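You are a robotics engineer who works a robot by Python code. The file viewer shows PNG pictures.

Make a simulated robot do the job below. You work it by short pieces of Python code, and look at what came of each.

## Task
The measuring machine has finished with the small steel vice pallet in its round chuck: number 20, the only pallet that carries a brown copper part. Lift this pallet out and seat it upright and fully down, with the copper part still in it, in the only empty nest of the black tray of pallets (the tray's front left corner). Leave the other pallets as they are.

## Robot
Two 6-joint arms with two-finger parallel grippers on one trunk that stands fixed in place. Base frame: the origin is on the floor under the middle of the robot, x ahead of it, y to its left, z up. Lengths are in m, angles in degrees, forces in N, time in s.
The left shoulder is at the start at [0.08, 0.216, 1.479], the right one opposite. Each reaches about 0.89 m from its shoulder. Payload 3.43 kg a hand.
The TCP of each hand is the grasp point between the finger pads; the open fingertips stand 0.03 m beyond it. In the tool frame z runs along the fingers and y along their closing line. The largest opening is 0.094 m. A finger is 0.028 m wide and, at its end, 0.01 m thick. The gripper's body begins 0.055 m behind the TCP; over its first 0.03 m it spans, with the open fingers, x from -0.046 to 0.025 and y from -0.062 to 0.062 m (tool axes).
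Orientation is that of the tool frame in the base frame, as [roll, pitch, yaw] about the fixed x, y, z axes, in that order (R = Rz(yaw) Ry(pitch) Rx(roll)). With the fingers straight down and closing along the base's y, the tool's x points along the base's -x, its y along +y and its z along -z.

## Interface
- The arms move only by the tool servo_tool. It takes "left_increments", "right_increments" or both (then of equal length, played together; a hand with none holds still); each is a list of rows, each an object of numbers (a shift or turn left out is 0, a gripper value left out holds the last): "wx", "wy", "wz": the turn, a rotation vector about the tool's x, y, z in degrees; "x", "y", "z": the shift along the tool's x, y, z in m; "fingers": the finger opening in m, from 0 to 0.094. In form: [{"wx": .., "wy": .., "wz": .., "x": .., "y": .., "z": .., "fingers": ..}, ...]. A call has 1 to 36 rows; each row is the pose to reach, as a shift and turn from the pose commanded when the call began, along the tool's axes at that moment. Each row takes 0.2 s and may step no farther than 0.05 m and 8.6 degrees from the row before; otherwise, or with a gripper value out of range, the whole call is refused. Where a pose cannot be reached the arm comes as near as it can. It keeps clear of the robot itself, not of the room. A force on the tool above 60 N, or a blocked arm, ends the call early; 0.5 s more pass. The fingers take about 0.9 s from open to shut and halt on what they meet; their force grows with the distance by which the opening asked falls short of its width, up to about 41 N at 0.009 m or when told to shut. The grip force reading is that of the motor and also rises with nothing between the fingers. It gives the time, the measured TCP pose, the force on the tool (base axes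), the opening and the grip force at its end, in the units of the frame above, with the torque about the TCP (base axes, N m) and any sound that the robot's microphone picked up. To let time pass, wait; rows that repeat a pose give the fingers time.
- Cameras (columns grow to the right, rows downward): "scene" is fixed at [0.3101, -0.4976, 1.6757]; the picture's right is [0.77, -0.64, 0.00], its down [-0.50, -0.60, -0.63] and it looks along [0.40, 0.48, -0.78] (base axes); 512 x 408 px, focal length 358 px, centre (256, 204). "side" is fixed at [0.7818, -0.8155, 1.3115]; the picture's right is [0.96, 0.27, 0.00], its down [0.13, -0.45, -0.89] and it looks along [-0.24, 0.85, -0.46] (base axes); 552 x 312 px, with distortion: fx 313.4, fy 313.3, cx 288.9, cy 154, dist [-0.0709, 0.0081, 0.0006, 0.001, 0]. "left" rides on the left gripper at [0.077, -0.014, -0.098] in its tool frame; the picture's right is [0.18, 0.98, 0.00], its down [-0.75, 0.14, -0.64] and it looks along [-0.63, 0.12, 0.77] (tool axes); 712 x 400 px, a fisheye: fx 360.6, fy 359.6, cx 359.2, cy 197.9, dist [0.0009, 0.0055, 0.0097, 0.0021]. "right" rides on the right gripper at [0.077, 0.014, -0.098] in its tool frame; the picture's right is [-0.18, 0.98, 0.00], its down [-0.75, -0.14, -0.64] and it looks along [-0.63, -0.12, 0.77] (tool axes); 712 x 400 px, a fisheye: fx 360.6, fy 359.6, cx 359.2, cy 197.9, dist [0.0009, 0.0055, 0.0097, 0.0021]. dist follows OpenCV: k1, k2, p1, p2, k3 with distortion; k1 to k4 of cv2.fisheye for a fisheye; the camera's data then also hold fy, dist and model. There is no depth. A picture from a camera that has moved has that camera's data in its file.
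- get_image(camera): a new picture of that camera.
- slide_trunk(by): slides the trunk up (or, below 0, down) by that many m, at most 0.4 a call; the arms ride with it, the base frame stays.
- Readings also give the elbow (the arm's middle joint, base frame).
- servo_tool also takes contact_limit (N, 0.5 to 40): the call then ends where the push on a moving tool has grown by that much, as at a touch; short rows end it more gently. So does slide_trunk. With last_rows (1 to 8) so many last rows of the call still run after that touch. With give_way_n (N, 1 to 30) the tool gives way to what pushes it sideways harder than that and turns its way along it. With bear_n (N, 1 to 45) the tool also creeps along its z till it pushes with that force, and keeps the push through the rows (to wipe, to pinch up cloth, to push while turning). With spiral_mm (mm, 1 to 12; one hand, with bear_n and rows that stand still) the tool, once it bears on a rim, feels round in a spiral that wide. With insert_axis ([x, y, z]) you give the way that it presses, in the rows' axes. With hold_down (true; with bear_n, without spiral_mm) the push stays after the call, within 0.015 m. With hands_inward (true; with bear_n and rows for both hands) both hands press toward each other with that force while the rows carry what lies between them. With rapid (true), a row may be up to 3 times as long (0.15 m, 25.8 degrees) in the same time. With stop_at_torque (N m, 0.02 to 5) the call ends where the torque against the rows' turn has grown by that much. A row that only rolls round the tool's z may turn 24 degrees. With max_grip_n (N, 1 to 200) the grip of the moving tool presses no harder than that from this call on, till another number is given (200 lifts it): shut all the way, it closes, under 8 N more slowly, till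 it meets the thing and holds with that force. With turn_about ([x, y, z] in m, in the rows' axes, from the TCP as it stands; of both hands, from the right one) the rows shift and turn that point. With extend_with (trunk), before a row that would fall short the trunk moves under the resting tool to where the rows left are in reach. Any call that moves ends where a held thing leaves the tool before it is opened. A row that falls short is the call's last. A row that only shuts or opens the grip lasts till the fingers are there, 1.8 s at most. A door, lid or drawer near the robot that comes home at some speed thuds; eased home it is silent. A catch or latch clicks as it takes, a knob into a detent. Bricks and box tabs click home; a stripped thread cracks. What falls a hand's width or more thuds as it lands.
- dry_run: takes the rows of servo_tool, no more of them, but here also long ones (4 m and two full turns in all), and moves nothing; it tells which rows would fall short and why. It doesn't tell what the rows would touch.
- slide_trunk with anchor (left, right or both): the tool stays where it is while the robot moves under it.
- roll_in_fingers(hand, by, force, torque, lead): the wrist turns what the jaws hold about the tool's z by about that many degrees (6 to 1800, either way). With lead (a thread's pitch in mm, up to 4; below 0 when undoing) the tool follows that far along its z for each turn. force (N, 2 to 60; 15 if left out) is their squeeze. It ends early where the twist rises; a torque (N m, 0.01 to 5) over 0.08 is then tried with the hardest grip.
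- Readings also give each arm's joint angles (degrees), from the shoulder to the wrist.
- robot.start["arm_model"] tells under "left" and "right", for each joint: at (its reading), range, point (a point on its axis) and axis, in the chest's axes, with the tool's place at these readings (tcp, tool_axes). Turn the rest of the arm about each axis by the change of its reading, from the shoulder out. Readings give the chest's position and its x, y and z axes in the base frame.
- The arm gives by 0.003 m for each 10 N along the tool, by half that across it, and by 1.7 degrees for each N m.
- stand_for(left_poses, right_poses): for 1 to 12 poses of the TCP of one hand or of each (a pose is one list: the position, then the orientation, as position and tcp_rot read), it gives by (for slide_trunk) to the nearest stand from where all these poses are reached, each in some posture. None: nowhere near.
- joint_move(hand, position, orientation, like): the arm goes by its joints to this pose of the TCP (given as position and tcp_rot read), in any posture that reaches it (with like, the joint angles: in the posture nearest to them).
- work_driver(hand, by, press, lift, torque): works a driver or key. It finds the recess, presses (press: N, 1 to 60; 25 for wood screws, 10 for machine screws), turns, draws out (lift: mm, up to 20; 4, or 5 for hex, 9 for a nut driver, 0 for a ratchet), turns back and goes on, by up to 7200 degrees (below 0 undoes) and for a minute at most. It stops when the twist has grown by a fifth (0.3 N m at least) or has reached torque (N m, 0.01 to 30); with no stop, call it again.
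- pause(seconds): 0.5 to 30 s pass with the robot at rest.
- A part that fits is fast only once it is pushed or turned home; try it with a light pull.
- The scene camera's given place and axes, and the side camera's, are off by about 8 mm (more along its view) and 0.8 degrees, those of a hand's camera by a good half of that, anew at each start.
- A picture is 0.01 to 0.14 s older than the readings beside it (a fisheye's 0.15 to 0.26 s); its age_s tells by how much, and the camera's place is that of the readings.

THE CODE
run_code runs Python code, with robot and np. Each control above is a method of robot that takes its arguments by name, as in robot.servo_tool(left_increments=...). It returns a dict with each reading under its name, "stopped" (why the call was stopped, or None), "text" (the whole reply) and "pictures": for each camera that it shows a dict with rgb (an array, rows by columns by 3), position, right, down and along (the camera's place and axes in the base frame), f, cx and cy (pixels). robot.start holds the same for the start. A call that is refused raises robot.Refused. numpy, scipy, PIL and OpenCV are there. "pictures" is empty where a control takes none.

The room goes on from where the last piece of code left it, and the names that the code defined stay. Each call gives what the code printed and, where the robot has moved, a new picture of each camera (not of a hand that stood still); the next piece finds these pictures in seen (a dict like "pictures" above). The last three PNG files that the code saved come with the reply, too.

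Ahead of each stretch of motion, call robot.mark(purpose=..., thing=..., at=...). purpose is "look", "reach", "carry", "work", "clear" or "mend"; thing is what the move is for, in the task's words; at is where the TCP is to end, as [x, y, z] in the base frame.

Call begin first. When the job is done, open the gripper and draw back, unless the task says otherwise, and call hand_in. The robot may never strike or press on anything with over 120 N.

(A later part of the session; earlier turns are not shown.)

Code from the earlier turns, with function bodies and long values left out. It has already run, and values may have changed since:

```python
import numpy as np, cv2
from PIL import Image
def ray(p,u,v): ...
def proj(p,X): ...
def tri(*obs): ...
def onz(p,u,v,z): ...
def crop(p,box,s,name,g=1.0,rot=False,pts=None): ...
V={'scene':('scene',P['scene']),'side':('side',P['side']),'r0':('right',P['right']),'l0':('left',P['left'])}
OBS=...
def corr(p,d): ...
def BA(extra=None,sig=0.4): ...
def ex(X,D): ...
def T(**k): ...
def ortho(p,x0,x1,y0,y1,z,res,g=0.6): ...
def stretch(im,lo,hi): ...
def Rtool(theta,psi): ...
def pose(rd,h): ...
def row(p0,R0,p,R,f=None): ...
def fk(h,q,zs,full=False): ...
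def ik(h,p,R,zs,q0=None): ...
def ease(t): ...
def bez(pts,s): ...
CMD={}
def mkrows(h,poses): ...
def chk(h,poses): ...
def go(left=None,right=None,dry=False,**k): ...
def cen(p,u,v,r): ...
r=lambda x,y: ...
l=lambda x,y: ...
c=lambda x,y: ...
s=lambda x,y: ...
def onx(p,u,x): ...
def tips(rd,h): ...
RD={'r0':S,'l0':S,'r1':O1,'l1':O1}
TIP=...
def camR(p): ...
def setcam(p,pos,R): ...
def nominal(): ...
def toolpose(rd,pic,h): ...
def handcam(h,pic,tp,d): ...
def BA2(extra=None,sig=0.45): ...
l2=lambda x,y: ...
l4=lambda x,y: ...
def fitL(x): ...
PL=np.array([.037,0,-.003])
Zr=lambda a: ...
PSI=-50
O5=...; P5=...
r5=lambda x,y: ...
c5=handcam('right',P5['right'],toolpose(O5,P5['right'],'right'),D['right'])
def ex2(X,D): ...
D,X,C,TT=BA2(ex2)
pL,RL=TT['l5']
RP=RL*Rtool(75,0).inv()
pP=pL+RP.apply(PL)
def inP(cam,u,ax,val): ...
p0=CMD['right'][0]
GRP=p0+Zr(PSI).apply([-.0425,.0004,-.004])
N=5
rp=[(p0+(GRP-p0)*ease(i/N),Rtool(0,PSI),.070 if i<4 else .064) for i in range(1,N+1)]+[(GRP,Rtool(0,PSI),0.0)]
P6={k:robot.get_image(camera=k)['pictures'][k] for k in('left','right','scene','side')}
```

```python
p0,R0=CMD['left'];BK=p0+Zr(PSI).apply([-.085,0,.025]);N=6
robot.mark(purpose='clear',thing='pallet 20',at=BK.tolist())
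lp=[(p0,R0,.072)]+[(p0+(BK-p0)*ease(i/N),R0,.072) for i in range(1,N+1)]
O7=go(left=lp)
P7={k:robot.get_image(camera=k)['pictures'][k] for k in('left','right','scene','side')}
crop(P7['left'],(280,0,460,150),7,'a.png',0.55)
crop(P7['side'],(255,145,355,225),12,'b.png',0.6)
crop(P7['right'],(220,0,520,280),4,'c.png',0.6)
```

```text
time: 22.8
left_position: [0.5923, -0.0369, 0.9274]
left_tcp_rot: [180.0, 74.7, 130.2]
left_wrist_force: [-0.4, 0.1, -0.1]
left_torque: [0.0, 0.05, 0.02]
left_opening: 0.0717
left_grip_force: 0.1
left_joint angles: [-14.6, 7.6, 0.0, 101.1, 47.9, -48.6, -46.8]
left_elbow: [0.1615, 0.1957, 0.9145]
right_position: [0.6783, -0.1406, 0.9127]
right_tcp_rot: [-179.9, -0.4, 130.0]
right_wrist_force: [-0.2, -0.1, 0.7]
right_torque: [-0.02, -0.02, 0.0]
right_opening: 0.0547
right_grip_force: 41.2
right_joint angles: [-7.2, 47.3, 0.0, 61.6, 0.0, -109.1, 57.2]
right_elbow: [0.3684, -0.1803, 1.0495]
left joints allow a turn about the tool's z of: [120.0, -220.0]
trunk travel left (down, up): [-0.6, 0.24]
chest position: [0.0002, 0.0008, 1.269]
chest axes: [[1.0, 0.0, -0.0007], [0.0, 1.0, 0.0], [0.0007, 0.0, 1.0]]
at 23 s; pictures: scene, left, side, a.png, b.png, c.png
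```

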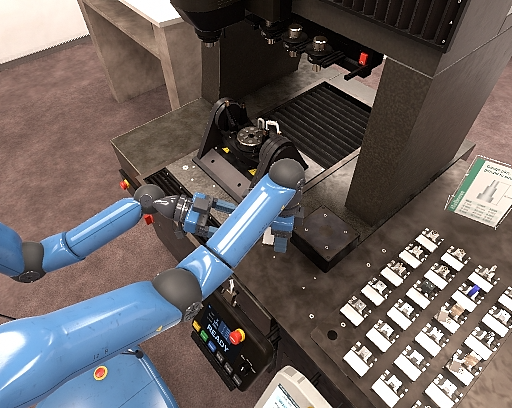

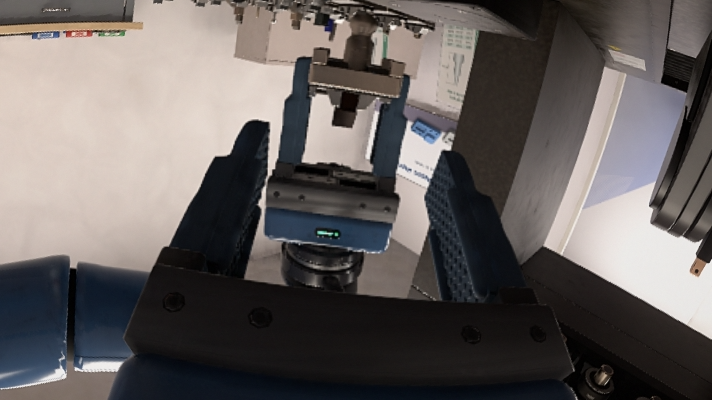

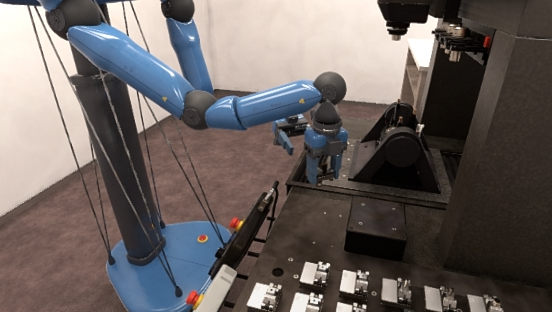

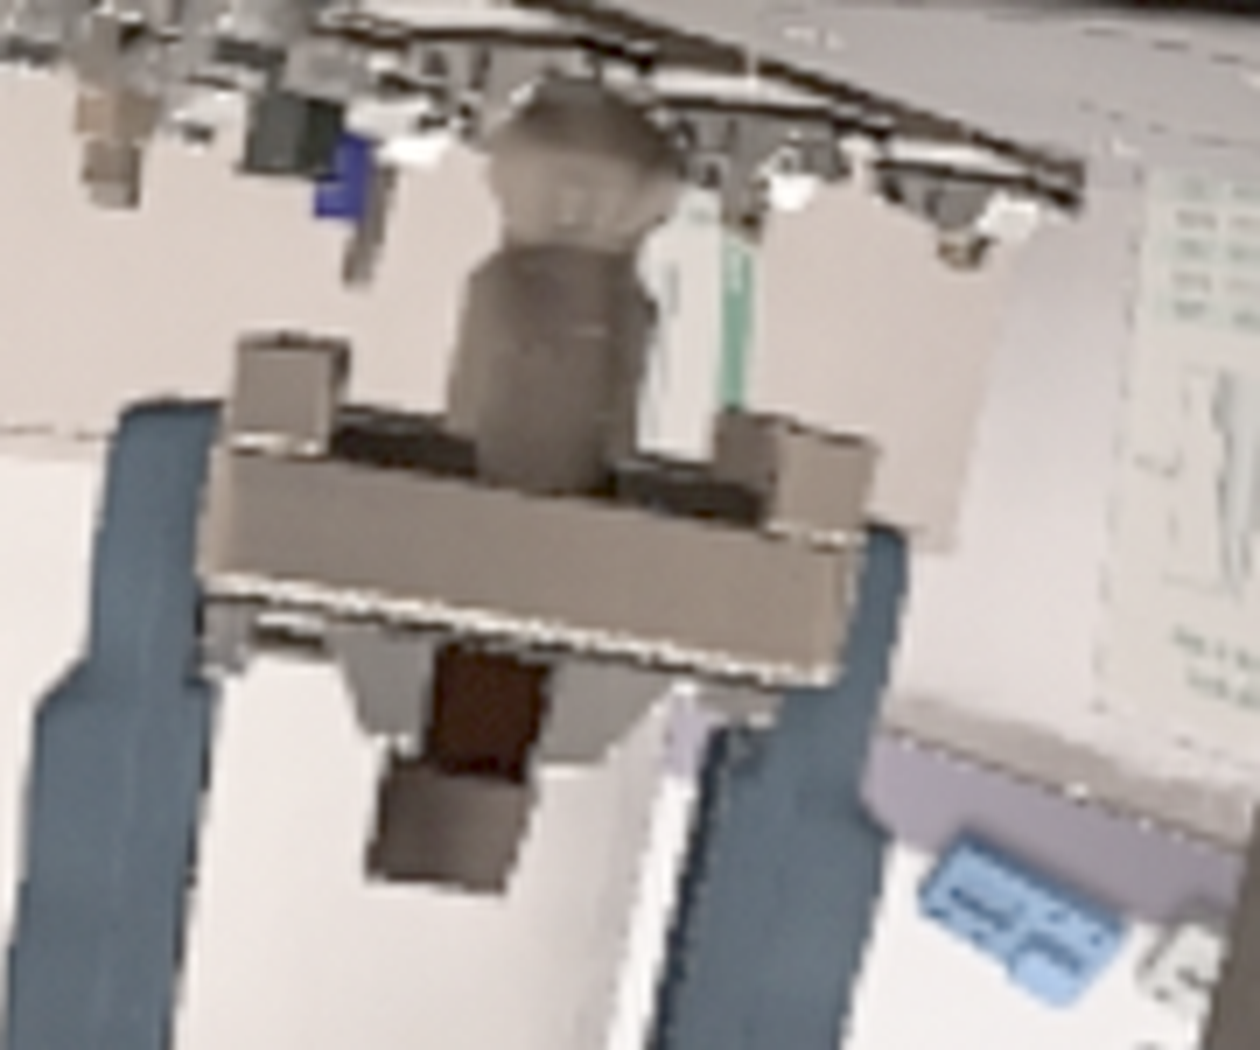

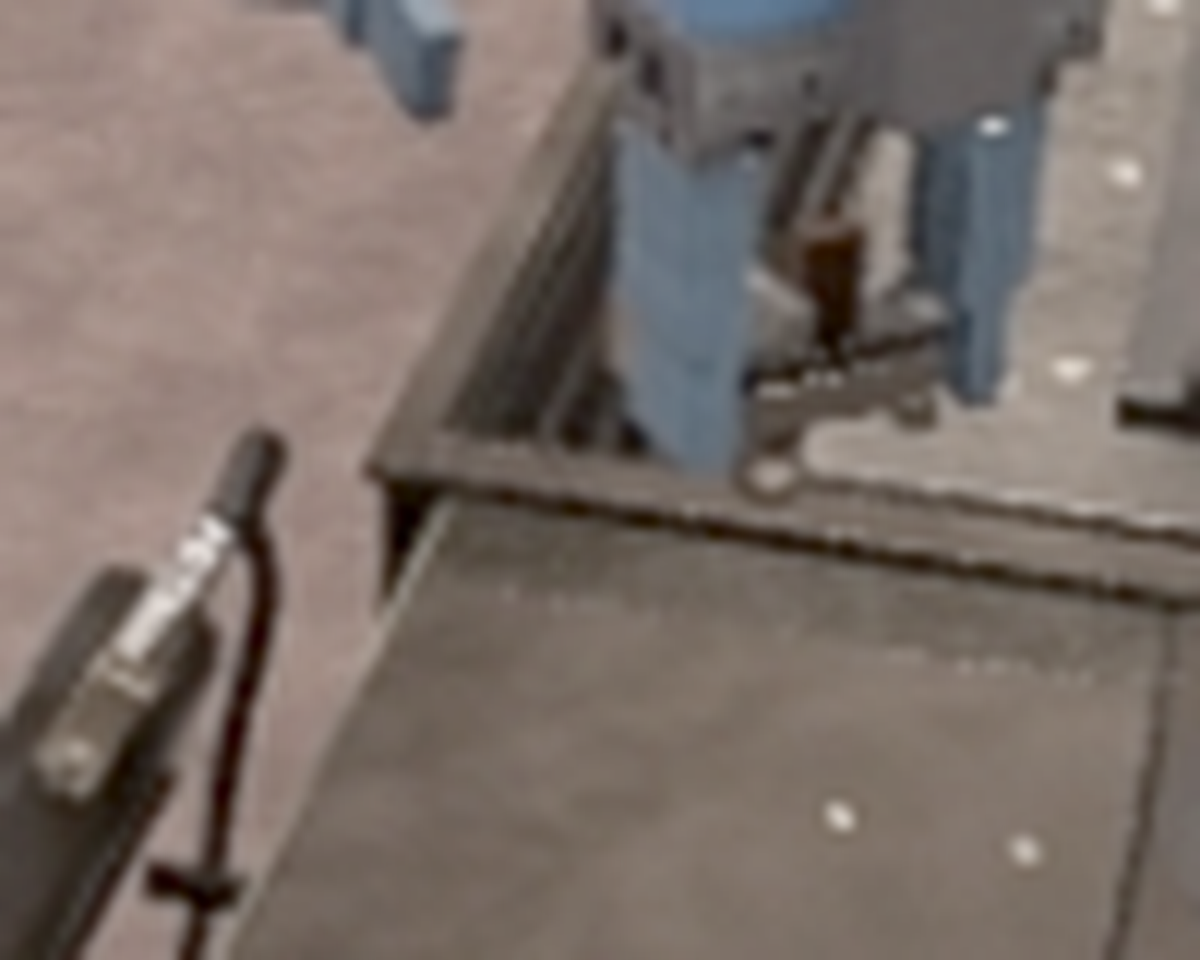

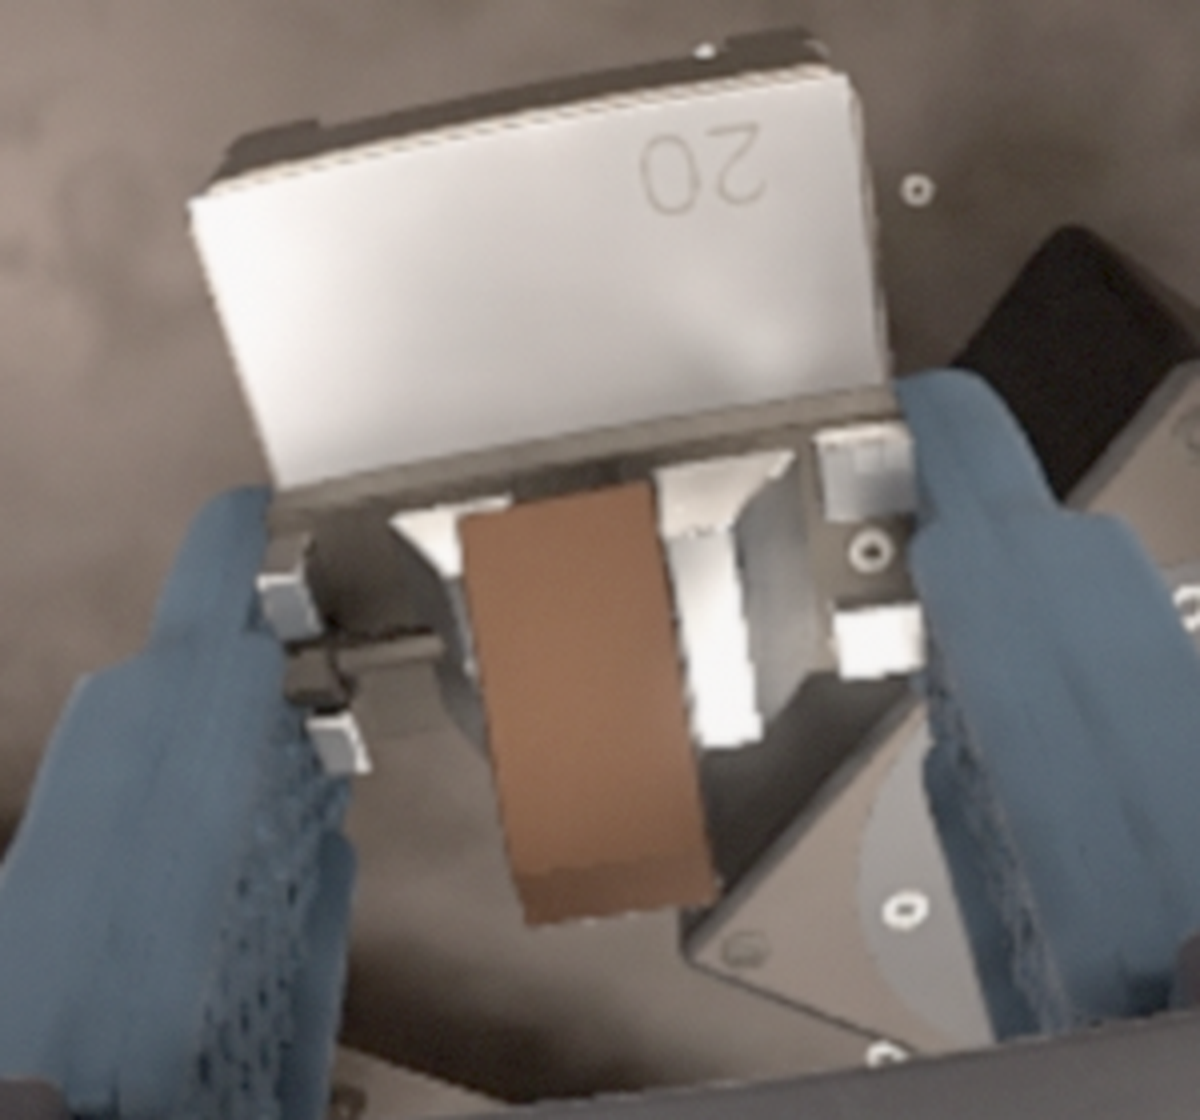

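```python
g=robot.get_image(camera='right');print(g['text'])
CR=handcam('right',P7['right'],(np.zeros(3),Rtool(0,0)),D['right'])
r7=lambda x,y:(220+x/4,y/4);l7=lambda x,y:(280+x/7,y/7)
tR=toolpose(O7,P7['right'],'right');tL=toolpose(O7,P7['left'],'left')
RP=tR[1]*Rtool(0,0).inv();pP=tR[0];c7=handcam('left',P7['left'],tL,D['left'])
for z in(-.0145,-.016,-.0175):
    print(z,[onz(CR,*(np.array(r7(*q))-.5),z)[:2] for q in[(215,182),(828,66),(192,205),(276,490),(857,95),(892,378)]])
for xf in(-.044,-.047):
    print(xf,[inP(c7,l7(*q),0,xf)[1:] for q in[(200,586),(835,690),(222,447),(862,545),(238,346),(877,442)]])
    print('spigot',[inP(c7,l7(*q),0,xf+.026)[1:] for q in[(487,150),(680,185),(447,400),(641,420),(598,80)]])
print('finger tips',[inP(c7,l7(*q),0,-.0135)[1:] for q in[(120,415),(222,420),(908,535)]])
print('feet in right cam',[onz(CR,*(np.array(r7(*q))-.5),-.0355)[:2] for q in[(237,136),(318,120),(724,38),(808,27)]])
```

```text
taken
-0.0145 [array([-0.0466, -0.0218]), array([-0.0468,  0.0241]), array([-0.0453, -0.0241]), array([-0.0198, -0.0246]), array([-0.0443,  0.0259]), array([-0.0207,  0.0265])]
-0.016 [array([-0.0463, -0.0223]), array([-0.0465,  0.0243]), array([-0.0449, -0.0246]), array([-0.0191, -0.0251]), array([-0.044 ,  0.0262]), array([-0.02  ,  0.0268])]
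-0.0175 [array([-0.0459, -0.0227]), array([-0.0461,  0.0245]), array([-0.0446, -0.025 ]), array([-0.0184, -0.0256]), array([-0.0436,  0.0264]), array([-0.0193,  0.027 ])]
-0.044 [array([-0.0257, -0.0158]), array([ 0.027 , -0.0156]), array([-0.0256, -0.0273]), array([ 0.0268, -0.028 ]), array([-0.0255, -0.0357]), array([ 0.0263, -0.0366])]
spigot [array([-0.0083, -0.0562]), array([ 0.0092, -0.056 ]), array([-0.0079, -0.0329]), array([ 0.0096, -0.034 ]), array([ 0.0003, -0.0643])]
-0.047 [array([-0.0255, -0.0161]), array([ 0.0264, -0.016 ]), array([-0.0254, -0.0275]), array([ 0.0262, -0.0282]), array([-0.0254, -0.0358]), array([ 0.0258, -0.0367])]
spigot [array([-0.0083, -0.056 ]), array([ 0.0089, -0.0558]), array([-0.008, -0.033]), array([ 0.0093, -0.0341]), array([ 0.0001, -0.064 ])]
finger tips [array([-0.0373, -0.0271]), array([-0.0279, -0.0278]), array([ 0.0367, -0.0278])]
feet in right cam [array([-0.0456, -0.0248]), array([-0.0453, -0.0173]), array([-0.0459,  0.0185]), array([-0.0459,  0.0259])]
at 23 s; pictures: none, as the robot has not moved
```

```python
PR=np.array([-.0198,.0007,-.0165])
HOV=np.array([X['hole'][0]-PR[0],X['hole'][1]-PR[1],.860]);p0=CMD['right'][0];N=14
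rp=[]
for i in range(1,N+1):
    e=ease(i/N);rp.append((bez([p0,[.66,-.26,.918],[HOV[0],HOV[1],.905],HOV],e),Rtool(0,PSI*(1-ease(min(1,i/(N-1))))),0.0))
print(chk('right',rp));t=go(right=rp,dry=True);print(t)
if 'every row' in t:
    robot.mark(purpose='carry',thing='pallet 20',at=HOV.tolist())
    O8=go(right=rp)
    P8={k:robot.get_image(camera=k)['pictures'][k] for k in('left','right','scene','side')}
    crop(P8['scene'],(300,280,400,380),11,'a.png',0.6)
    crop(P8['side'],(240,215,340,312),11,'b.png',0.6)
    crop(P8['right'],(60,0,640,280),2.5,'c.png',0.55)
```

```text
(np.float64(0.03228802587958265), np.float64(5.757851615839787))
every row is in reach
time: 26.7
left_position: [0.5922, -0.0369, 0.9277]
left_tcp_rot: [179.9, 74.7, 130.0]
left_wrist_force: [0.1, 0.1, -0.4]
left_torque: [0.0, 0.02, -0.03]
left_opening: 0.0717
left_grip_force: 0.1
left_joint angles: [-14.6, 7.6, 0.0, 101.2, 47.9, -48.7, -46.8]
left_elbow: [0.1615, 0.1957, 0.9145]
right_position: [0.6496, -0.3782, 0.8611]
right_tcp_rot: [179.9, 0.1, 179.7]
right_wrist_force: [-0.9, 0.1, -0.1]
right_torque: [0.0, -0.1, 0.0]
right_opening: 0.0547
right_grip_force: 41.0
right_joint angles: [15.8, 43.0, 0.0, 60.1, 0.2, -103.1, -15.6]
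right_elbow: [0.343, -0.2902, 1.0318]
right joints allow a turn about the tool's z of: [180.0, -150.0]
trunk travel left (down, up): [-0.6, 0.24]
chest position: [0.0003, 0.0004, 1.269]
chest axes: [[1.0, 0.0, -0.0007], [0.0, 1.0, 0.0003], [0.0007, -0.0003, 1.0]]
at 27 s; pictures: scene, right, side, a.png, b.png, c.png
```

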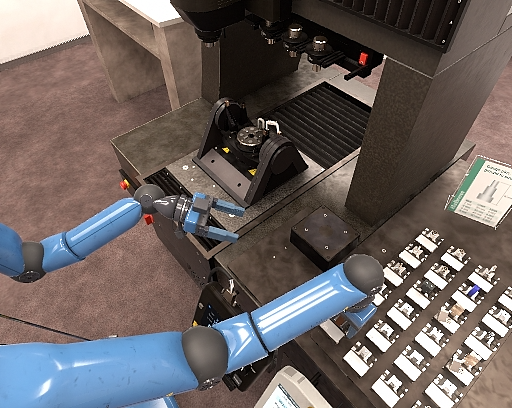

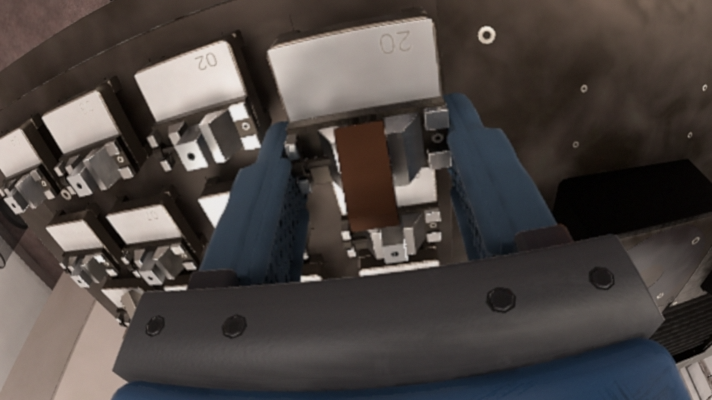

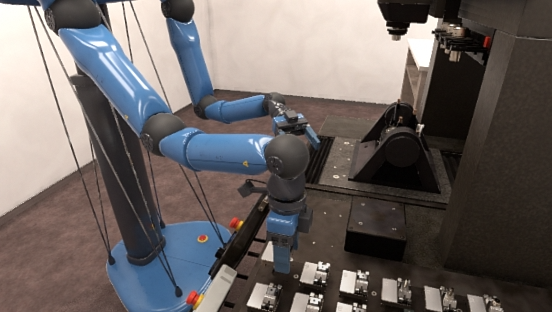

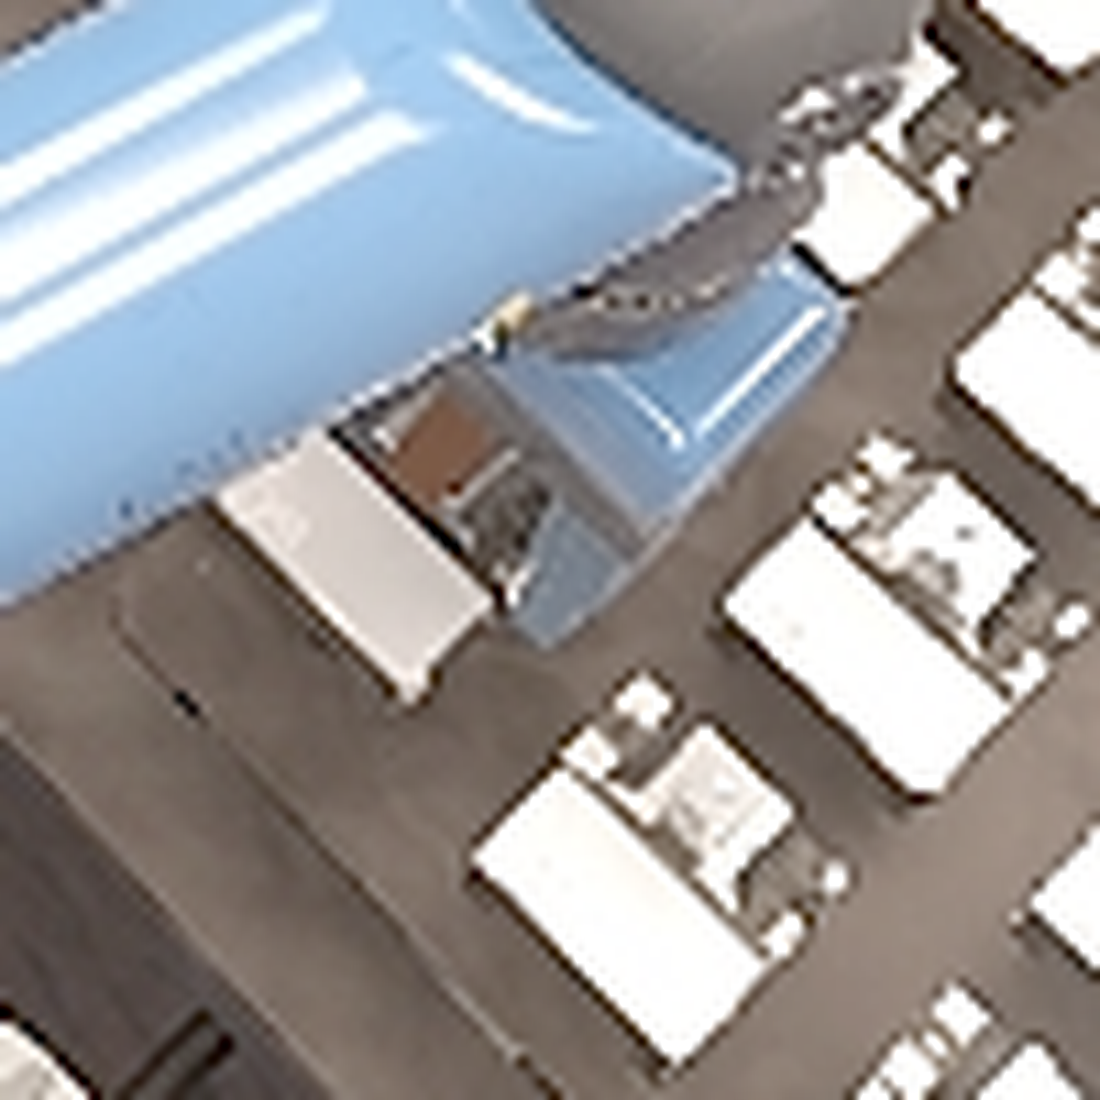

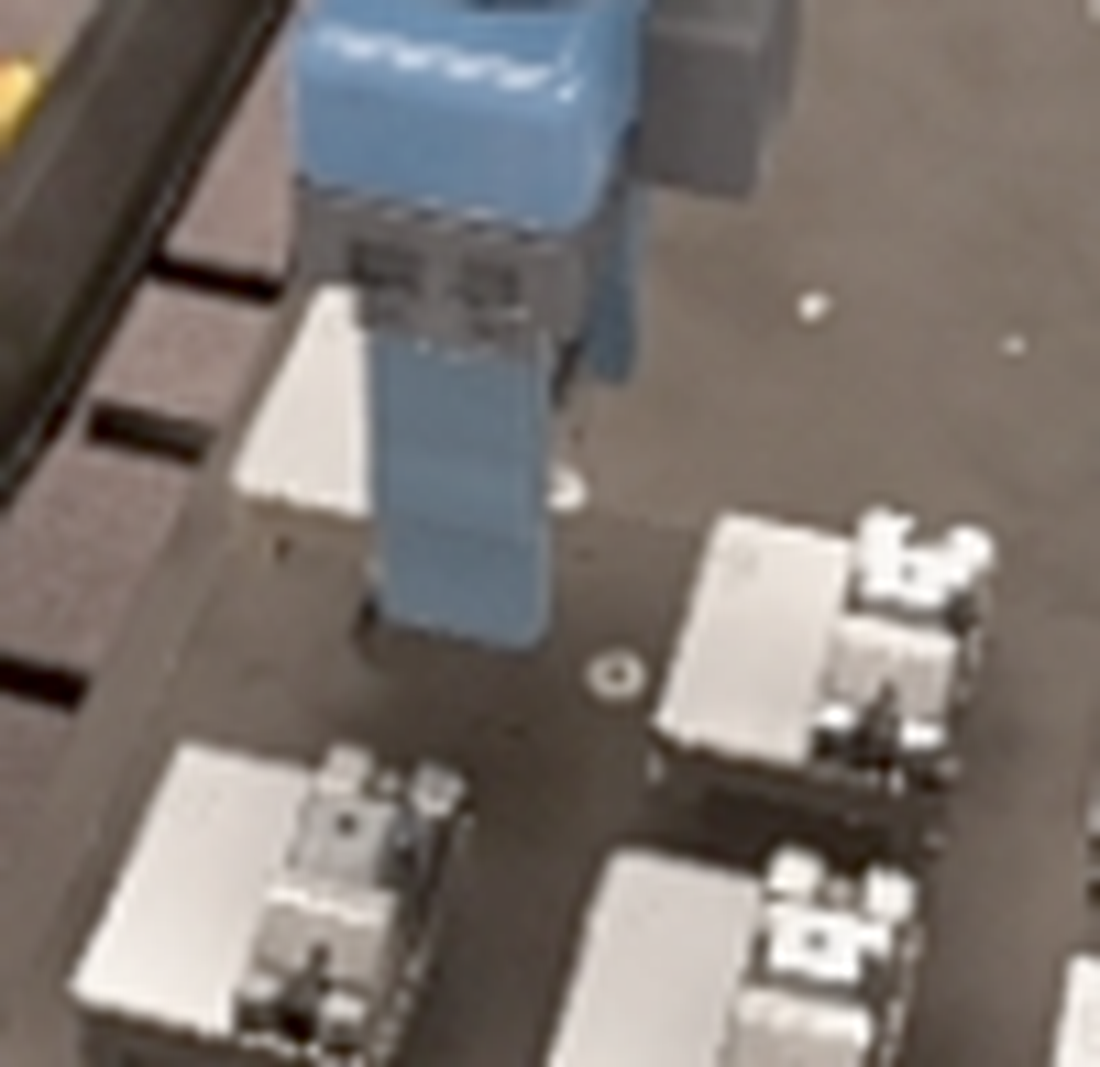

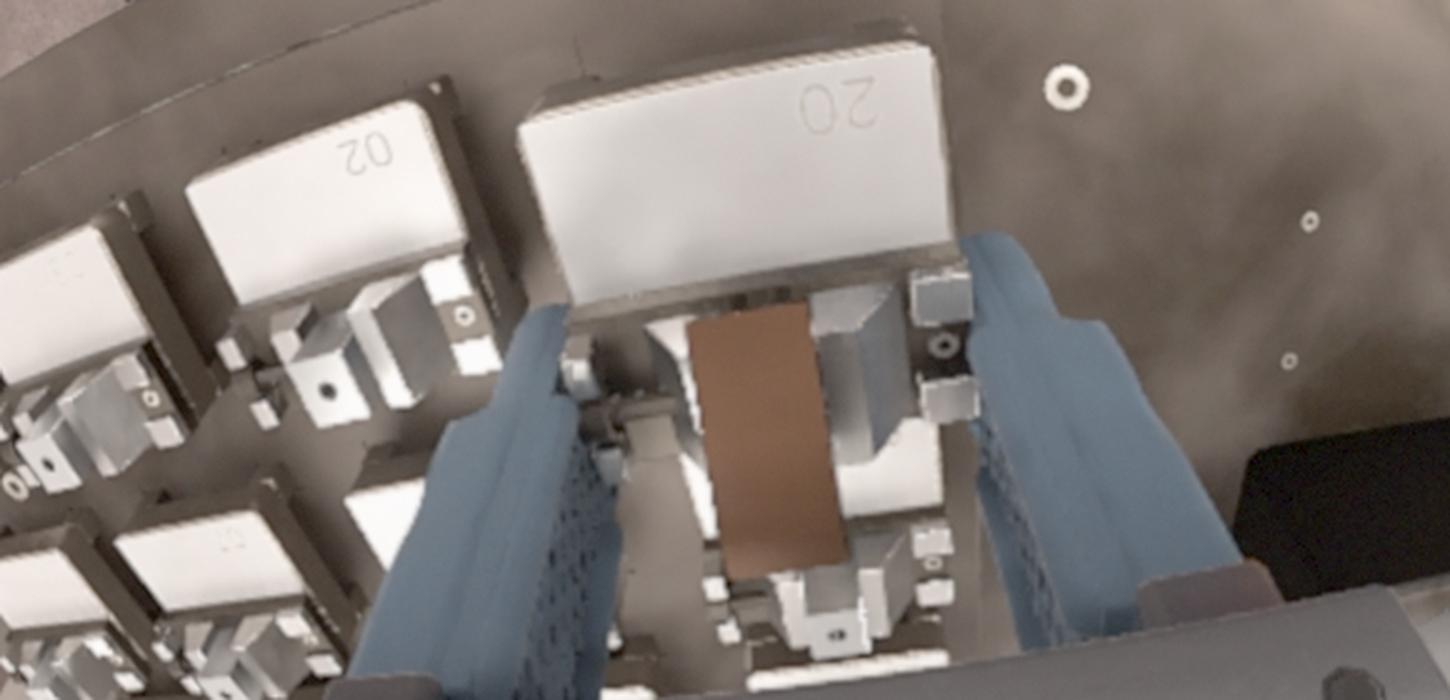

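```python
V['r8']=('right',P8['right']);RD['r8']=O8;NOM=nominal()
r8=lambda x,y:(60+x/2.5,y/2.5);r1=lambda x,y:(x/4.5,90+y/4.5);r0=lambda x,y:(180+x/8,30+y/8);s0=lambda x,y:(240+x/12,250+y/12);c0_=lambda x,y:(315+x/12,285+y/12)
for n,(u,v,rr) in dict(ring=(1067,87,12),s1=(1310,221,6),s2=(1289,361,5)).items(): OBS[n]['r8']=cen(P8['right'],*r8(u,v),rr)
OBS['s3']['r8']=cen(P8['right'],705,87.5,4)
OBS['A_s']=dict(r8=r8(463,315),r1=r1(695,602),r0=r0(457,487),side=s0(424,435))
OBS['A2_s']=dict(r8=r8(151,399),r1=r1(367,655))
OBS['B_s']=dict(r8=r8(932,563),r0=r0(1143,875))
OBS['A_h']=dict(r8=r8(327,391),r1=r1(541,700),r0=r0(275,580),side=s0(379,479),scene=c0_(612,803))
OBS['B_h']=dict(r8=r8(837,635),r0=r0(980,953),side=s0(993,204),scene=c0_(548,224))
def ex3(X,D):
    r=ex(X,D)
    r+=[(X['A_h'][1]-X['B_h'][1]+.08)/.0004,(X['B_h'][0]-X['A_h'][0]-.08)/.0004,(X['A_s'][2]-X['B_s'][2])/.0003,(X['A_s'][2]-X['A2_s'][2])/.0003]
    return r
D,X,C,TT=BA2(ex3)
for n in X:
    if n[:2] in('A_','A2','B_','ho','tr','ri'): print(n,X[n])
print('tcp',TT['r8'][0],(TT['r8'][1]*Rtool(0,0).inv()).as_rotvec(degrees=True),'cmd',CMD['right'][0])
zA=(X['A_fl'][2]+X['A_fr'][2])/2
for dz in(.039,.041,.043): print(dz,onz(C['r8'],*(np.array(r8(943,345))-.5),X['A_s'][2]+dz))
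ims=[ortho(C['r8'],.595,.67,-.4908,-.4208,zA,.00015)]+[ortho(C['r8'],.595,.67,-.4108,-.3408,zA+dz,.00015) for dz in(.040,.043)]
Image.fromarray(np.hstack([i[:500,:466] for i in ims])).save('a.png')
ims=[]
for v in('r1','r8'):
    o_=ortho(C[v],.59,.67,-.4158,-.3358,X['hole'][2],.000125,1);m=np.median(o_.mean(2)[560:]);ims.append(stretch(o_,m-40,m+40))
Image.fromarray(np.hstack(ims)).save('b.png')
```

```text
scene {'ring3': (0.8, 0.0), 'postFR': (-0.4, -0.8)}
side {}
r0 {'A_br': (-1.0, 0.1), 'B_s': (0.4, -1.0)}
l0 {}
l1 {}
r1 {}
l2 {}
r5 {}
r8 {}
tips r0 [[0.4, -0.7], [1.2, 1.2], [0.4, 0.6], [0.2, 0.6]]
tips l0 [[-0.3, 1.5], [-0.0, -1.4], [0.2, 0.0], [0.3, -0.1]]
tips l1 [[0.3, 0.4], [0.3, -3.4], [-0.5, 0.0], [0.2, 1.0]]
tips r5 [[-0.8, -0.6], [0.2, 0.3], [-1.1, -1.1], [-0.8, -0.4]]
scene [-0.006   0.0014  0.013 ] [-0.31   -0.2718  0.9059]
side [-0.0018  0.0051 -0.0012] [ 0.0042  0.1047 -0.2786]
right [-0.0038  0.0014  0.0103] [-0.2329 -0.0871  0.0846]
left [ 0.002  -0.0052 -0.0034] [0.4515 0.1578 0.1531]
F [ 0.0004 -0.     -0.0011]
hole [ 0.6318 -0.3767  0.7826]
tring [ 0.6715 -0.3772  0.7831]
ring [ 0.6395 -0.3046  0.7507]
ring2 [ 0.8705 -0.305   0.7501]
ring3 [ 0.9505 -0.3054  0.7424]
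A_fl [ 0.6044 -0.4298  0.8019]
A_fr [ 0.6052 -0.4832  0.8018]
A_bl [ 0.6326 -0.4287  0.8035]
A_br [ 0.634  -0.4832  0.8027]
B_fl [ 0.6846 -0.3498  0.8014]
B_fr [ 0.685  -0.4029  0.8017]
B_bl [ 0.7171 -0.3502  0.7955]
B_br [ 0.7133 -0.4033  0.8024]
A_s [ 0.6453 -0.4332  0.8082]
A2_s [ 0.6457 -0.5136  0.8082]
B_s [ 0.726  -0.3535  0.8081]
A_h [ 0.6456 -0.4563  0.8253]
B_h [ 0.7255 -0.3763  0.8255]
tcp [ 0.6503 -0.3764  0.8597] [ 0.109  -0.1222 -0.1988] cmd [ 0.6515 -0.3765  0.86  ]
0.039 [ 0.6447 -0.3531  0.8472]
0.041 [ 0.6435 -0.3534  0.8492]
0.043 [ 0.6422 -0.3537  0.8512]
at 27 s; pictures: a.png, b.png
```

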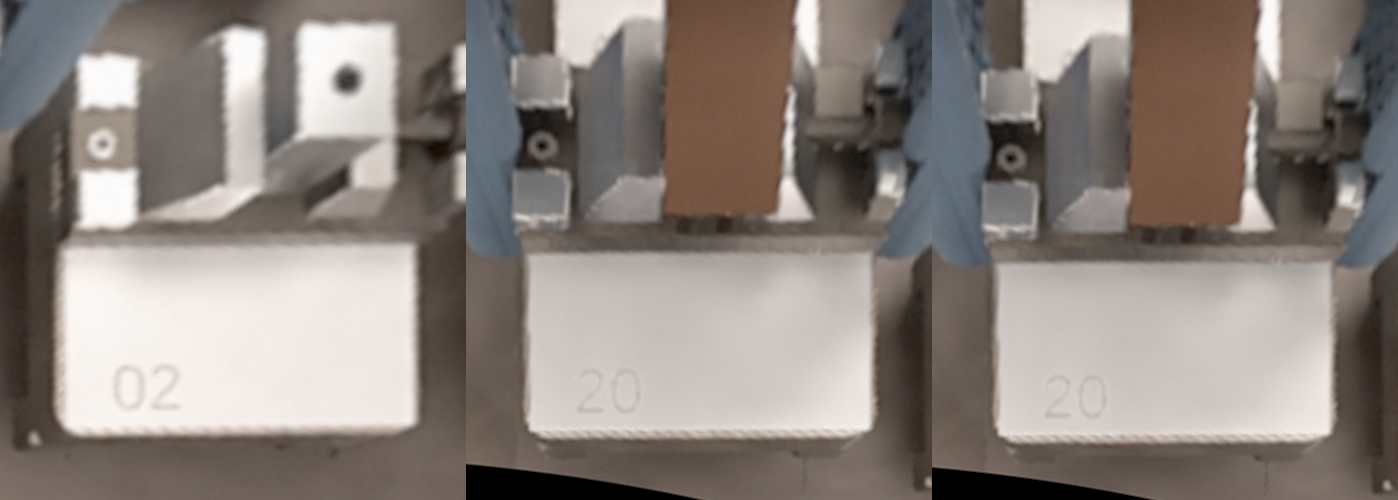

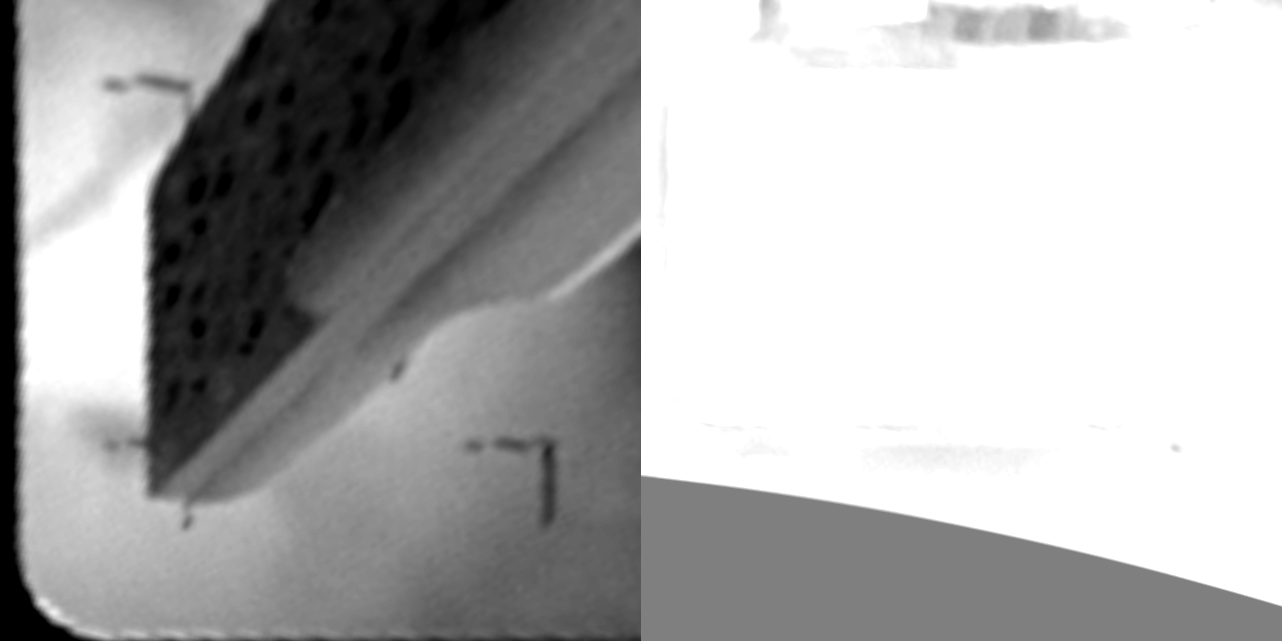

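```python
xy=HOV[:2]+[-.0003,-.0004]
zs=[.856,.851,.846,.841,.836,.832,.829,.827]+list(np.arange(.8258,.8155,-.0012))
robot.mark(purpose='carry',thing='pallet 20 into the empty nest',at=[float(xy[0]),float(xy[1]),.821])
O9=go(right=[(np.r_[xy,z],Rtool(0,0),0.0) for z in zs],contact_limit=7)
P9={k:robot.get_image(camera=k)['pictures'][k] for k in('right','scene','side')}
crop(P9['side'],(240,215,340,312),11,'b.png',0.6)
crop(P9['right'],(20,0,600,280),2.5,'c.png',0.55)
c9=handcam('right',P9['right'],toolpose(O9,P9['right'],'right'),D['right'])
Image.fromarray(ortho(c9,.595,.67,-.4968,-.3368,zA,.000125)).save('a.png')
```

```text
time: 30.9
left_position: [0.5919, -0.0353, 0.9276]
left_tcp_rot: [179.9, 74.7, 130.0]
left_wrist_force: [-0.1, 0.6, 0.2]
left_torque: [0.01, -0.01, 0.01]
left_opening: 0.0717
left_grip_force: 0.1
left_joint angles: [-14.6, 7.6, 0.0, 101.2, 47.9, -48.7, -46.8]
left_elbow: [0.1615, 0.1957, 0.9145]
right_position: [0.6509, -0.3773, 0.8217]
right_tcp_rot: [179.8, 0.1, 179.7]
right_wrist_force: [1.5, 0.2, 1.9]
right_torque: [0.07, 0.08, -0.02]
right_opening: 0.0547
right_grip_force: 40.9
right_joint angles: [15.9, 42.8, 0.0, 53.6, 0.2, -96.4, -15.6]
right_elbow: [0.3432, -0.2884, 1.0293]
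right joints allow a turn about the tool's z of: [180.0, -150.0]
trunk travel left (down, up): [-0.601, 0.239]
chest position: [-0.0004, 0.0008, 1.269]
chest axes: [[1.0, -0.0001, -0.0002], [0.0001, 1.0, 0.0], [0.0002, 0.0, 1.0]]
stopped in row 17 (right hand): the force on the tool changed by as much as was asked; the commanded pose now lies on the row's line, as far along as the tool got
at 31 s; pictures: scene, right, side, b.png, c.png, a.png
```

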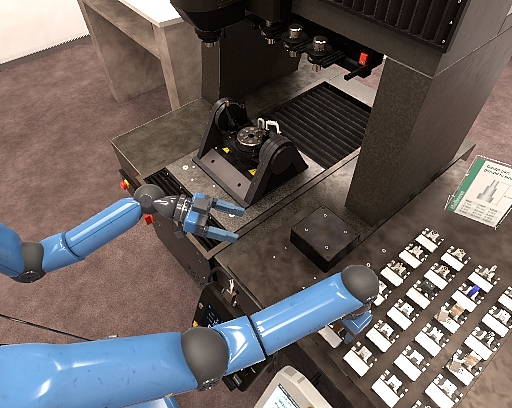

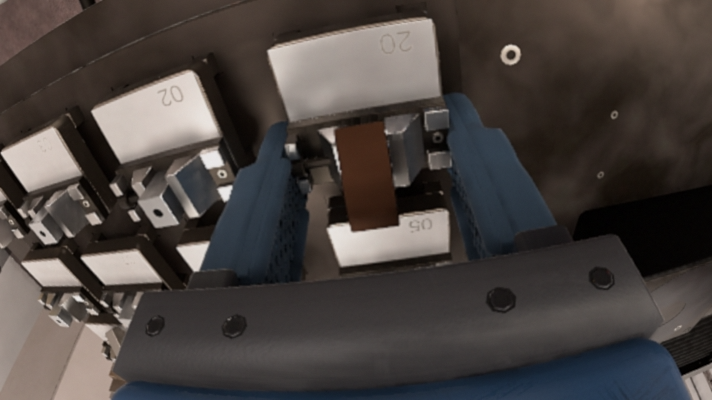

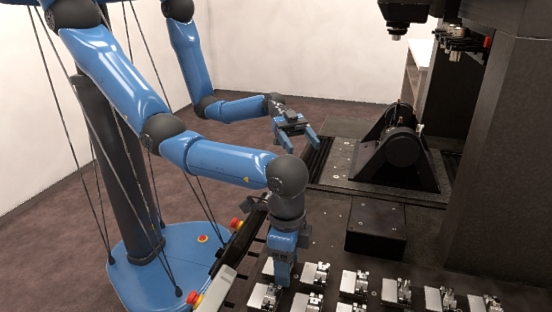

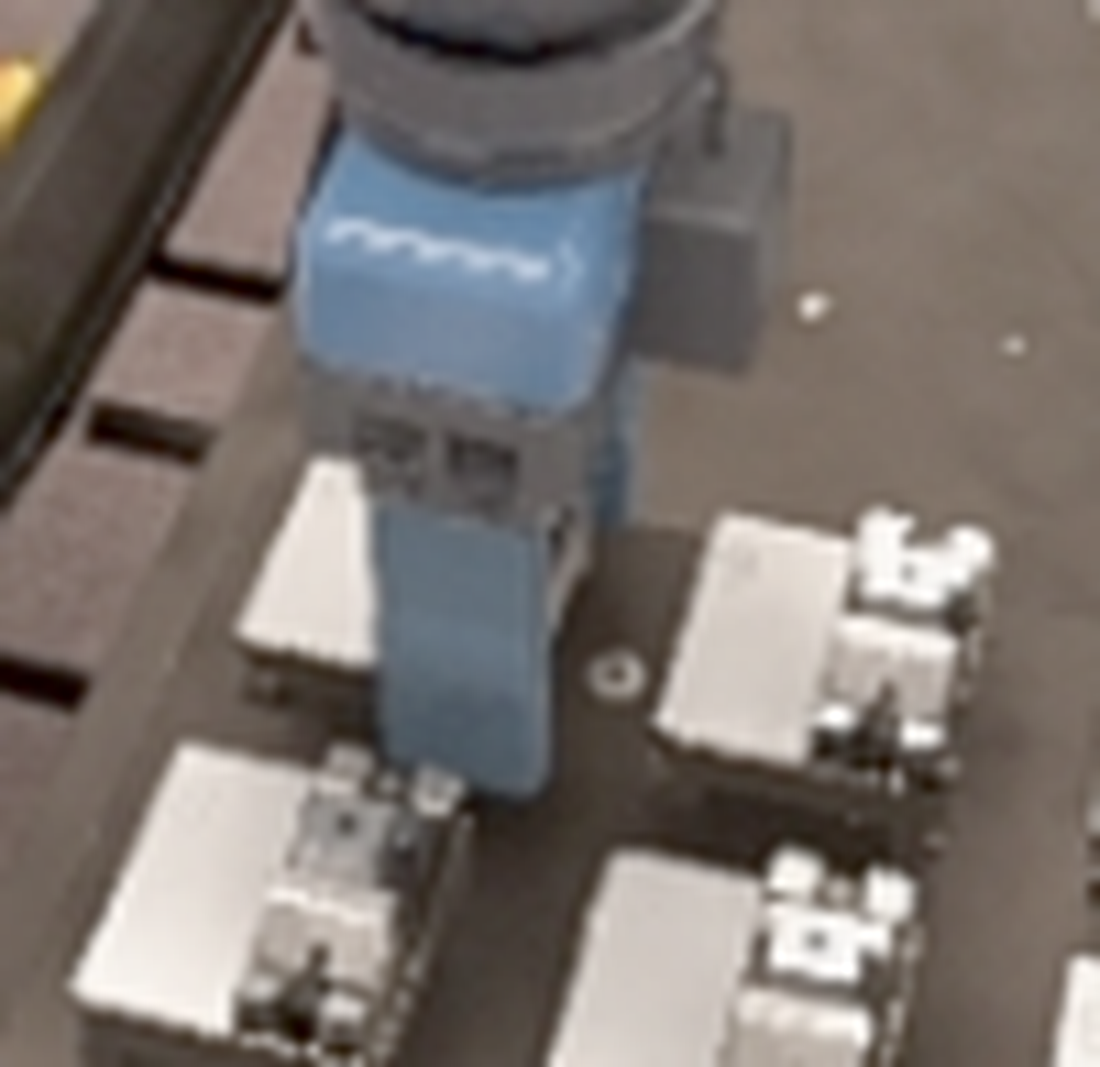

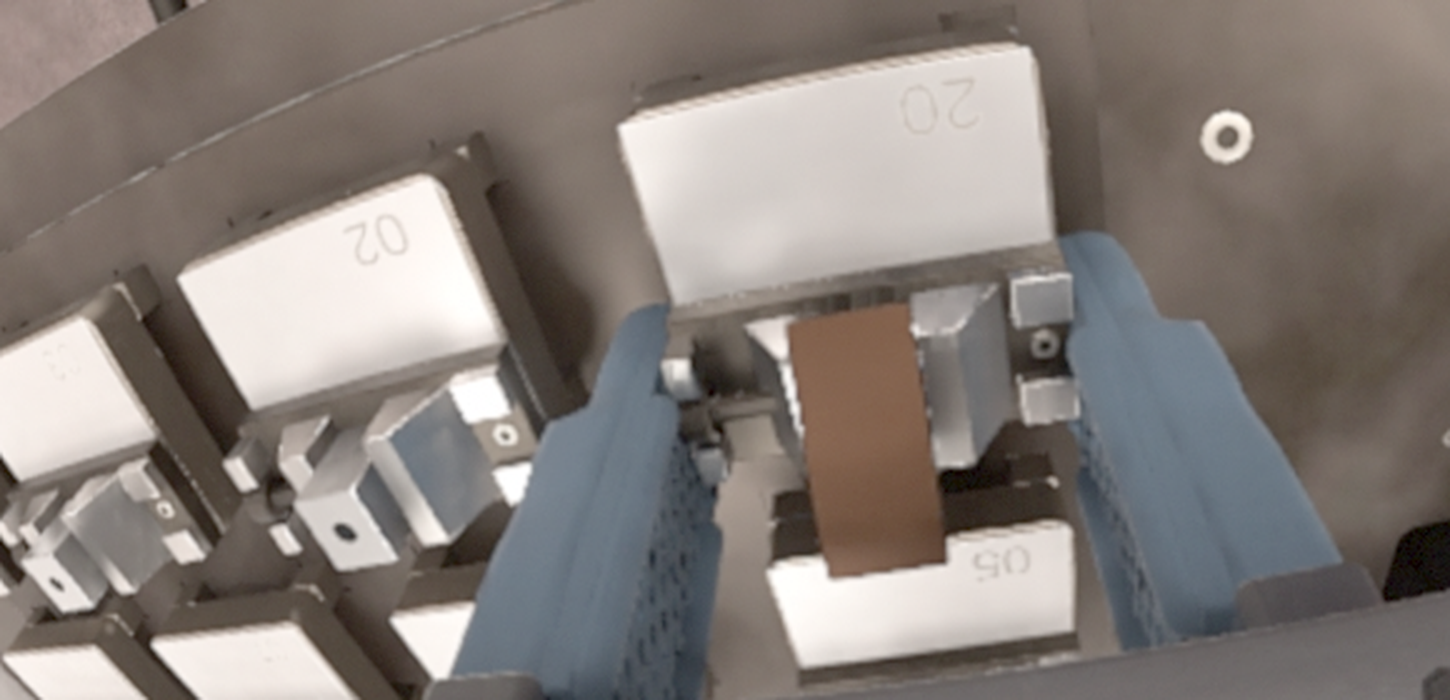

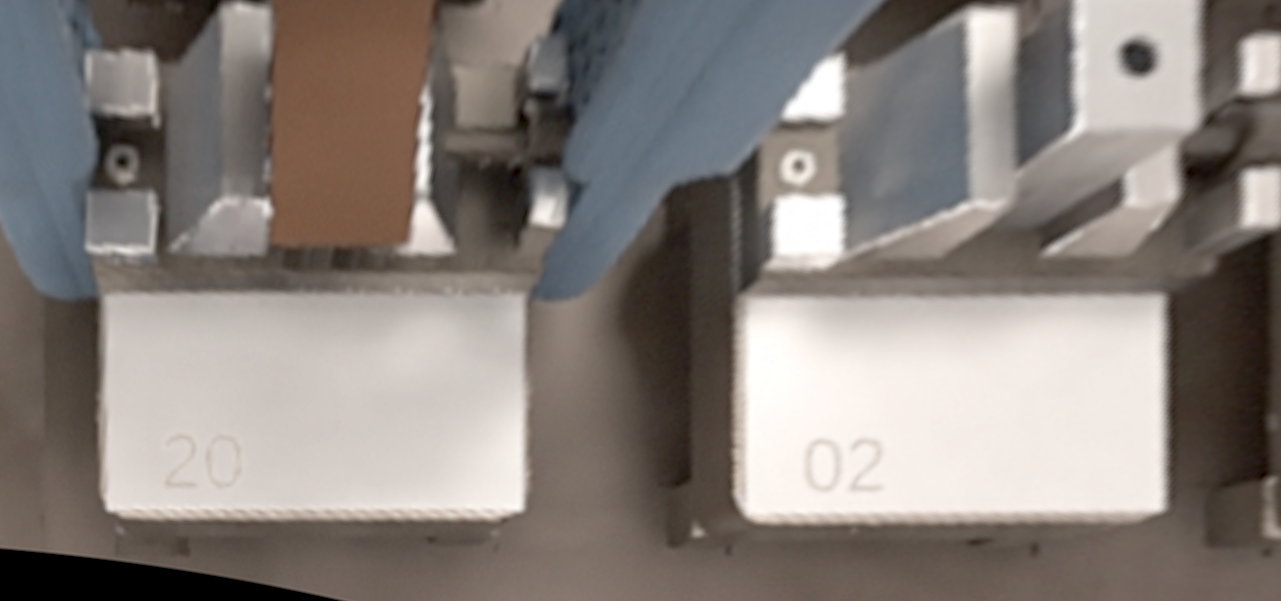

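```python
p0=CMD['right'][0];CMD['right']=(p0,Rtool(0,0));UP=p0+[0,0,.11];N=7
robot.mark(purpose='clear',thing='pallet 20',at=UP.tolist())
O10=go(right=[(p0,Rtool(0,0),.064)]+[(p0+(UP-p0)*ease(i/N),Rtool(0,0),.064 if i<6 else .08) for i in range(1,N+1)])
P10={k:robot.get_image(camera=k)['pictures'][k] for k in('right','scene','side')}
crop(P10['side'],(240,235,340,312),12,'b.png',0.6)
crop(P10['right'],(120,0,560,200),3,'c.png',0.55)
crop(P10['scene'],(300,280,400,380),11,'a.png',0.6)
```

```text
time: 34.3
left_position: [0.592, -0.0353, 0.9275]
left_tcp_rot: [179.9, 74.7, 130.0]
left_wrist_force: [-0.6, 0.0, -0.2]
left_torque: [-0.01, 0.01, -0.02]
left_opening: 0.0717
left_grip_force: 0.0
left_joint angles: [-14.6, 7.6, 0.0, 101.2, 47.9, -48.7, -46.8]
left_elbow: [0.1615, 0.1957, 0.9145]
right_position: [0.6511, -0.3788, 0.93]
right_tcp_rot: [-179.8, -0.2, 179.7]
right_wrist_force: [0.1, 0.0, 0.4]
right_torque: [0.03, 0.0, 0.03]
right_opening: 0.0798
right_grip_force: 0.1
right_joint angles: [15.7, 46.1, 0.0, 67.0, -0.3, -113.2, -15.6]
right_elbow: [0.3543, -0.2941, 1.0439]
right joints allow a turn about the tool's z of: [180.0, -150.0]
trunk travel left (down, up): [-0.601, 0.239]
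chest position: [-0.0003, 0.0007, 1.269]
chest axes: [[1.0, 0.0, -0.0003], [0.0, 1.0, 0.0001], [0.0003, -0.0001, 1.0]]
at 34 s; pictures: scene, right, side, b.png, c.png, a.png
```

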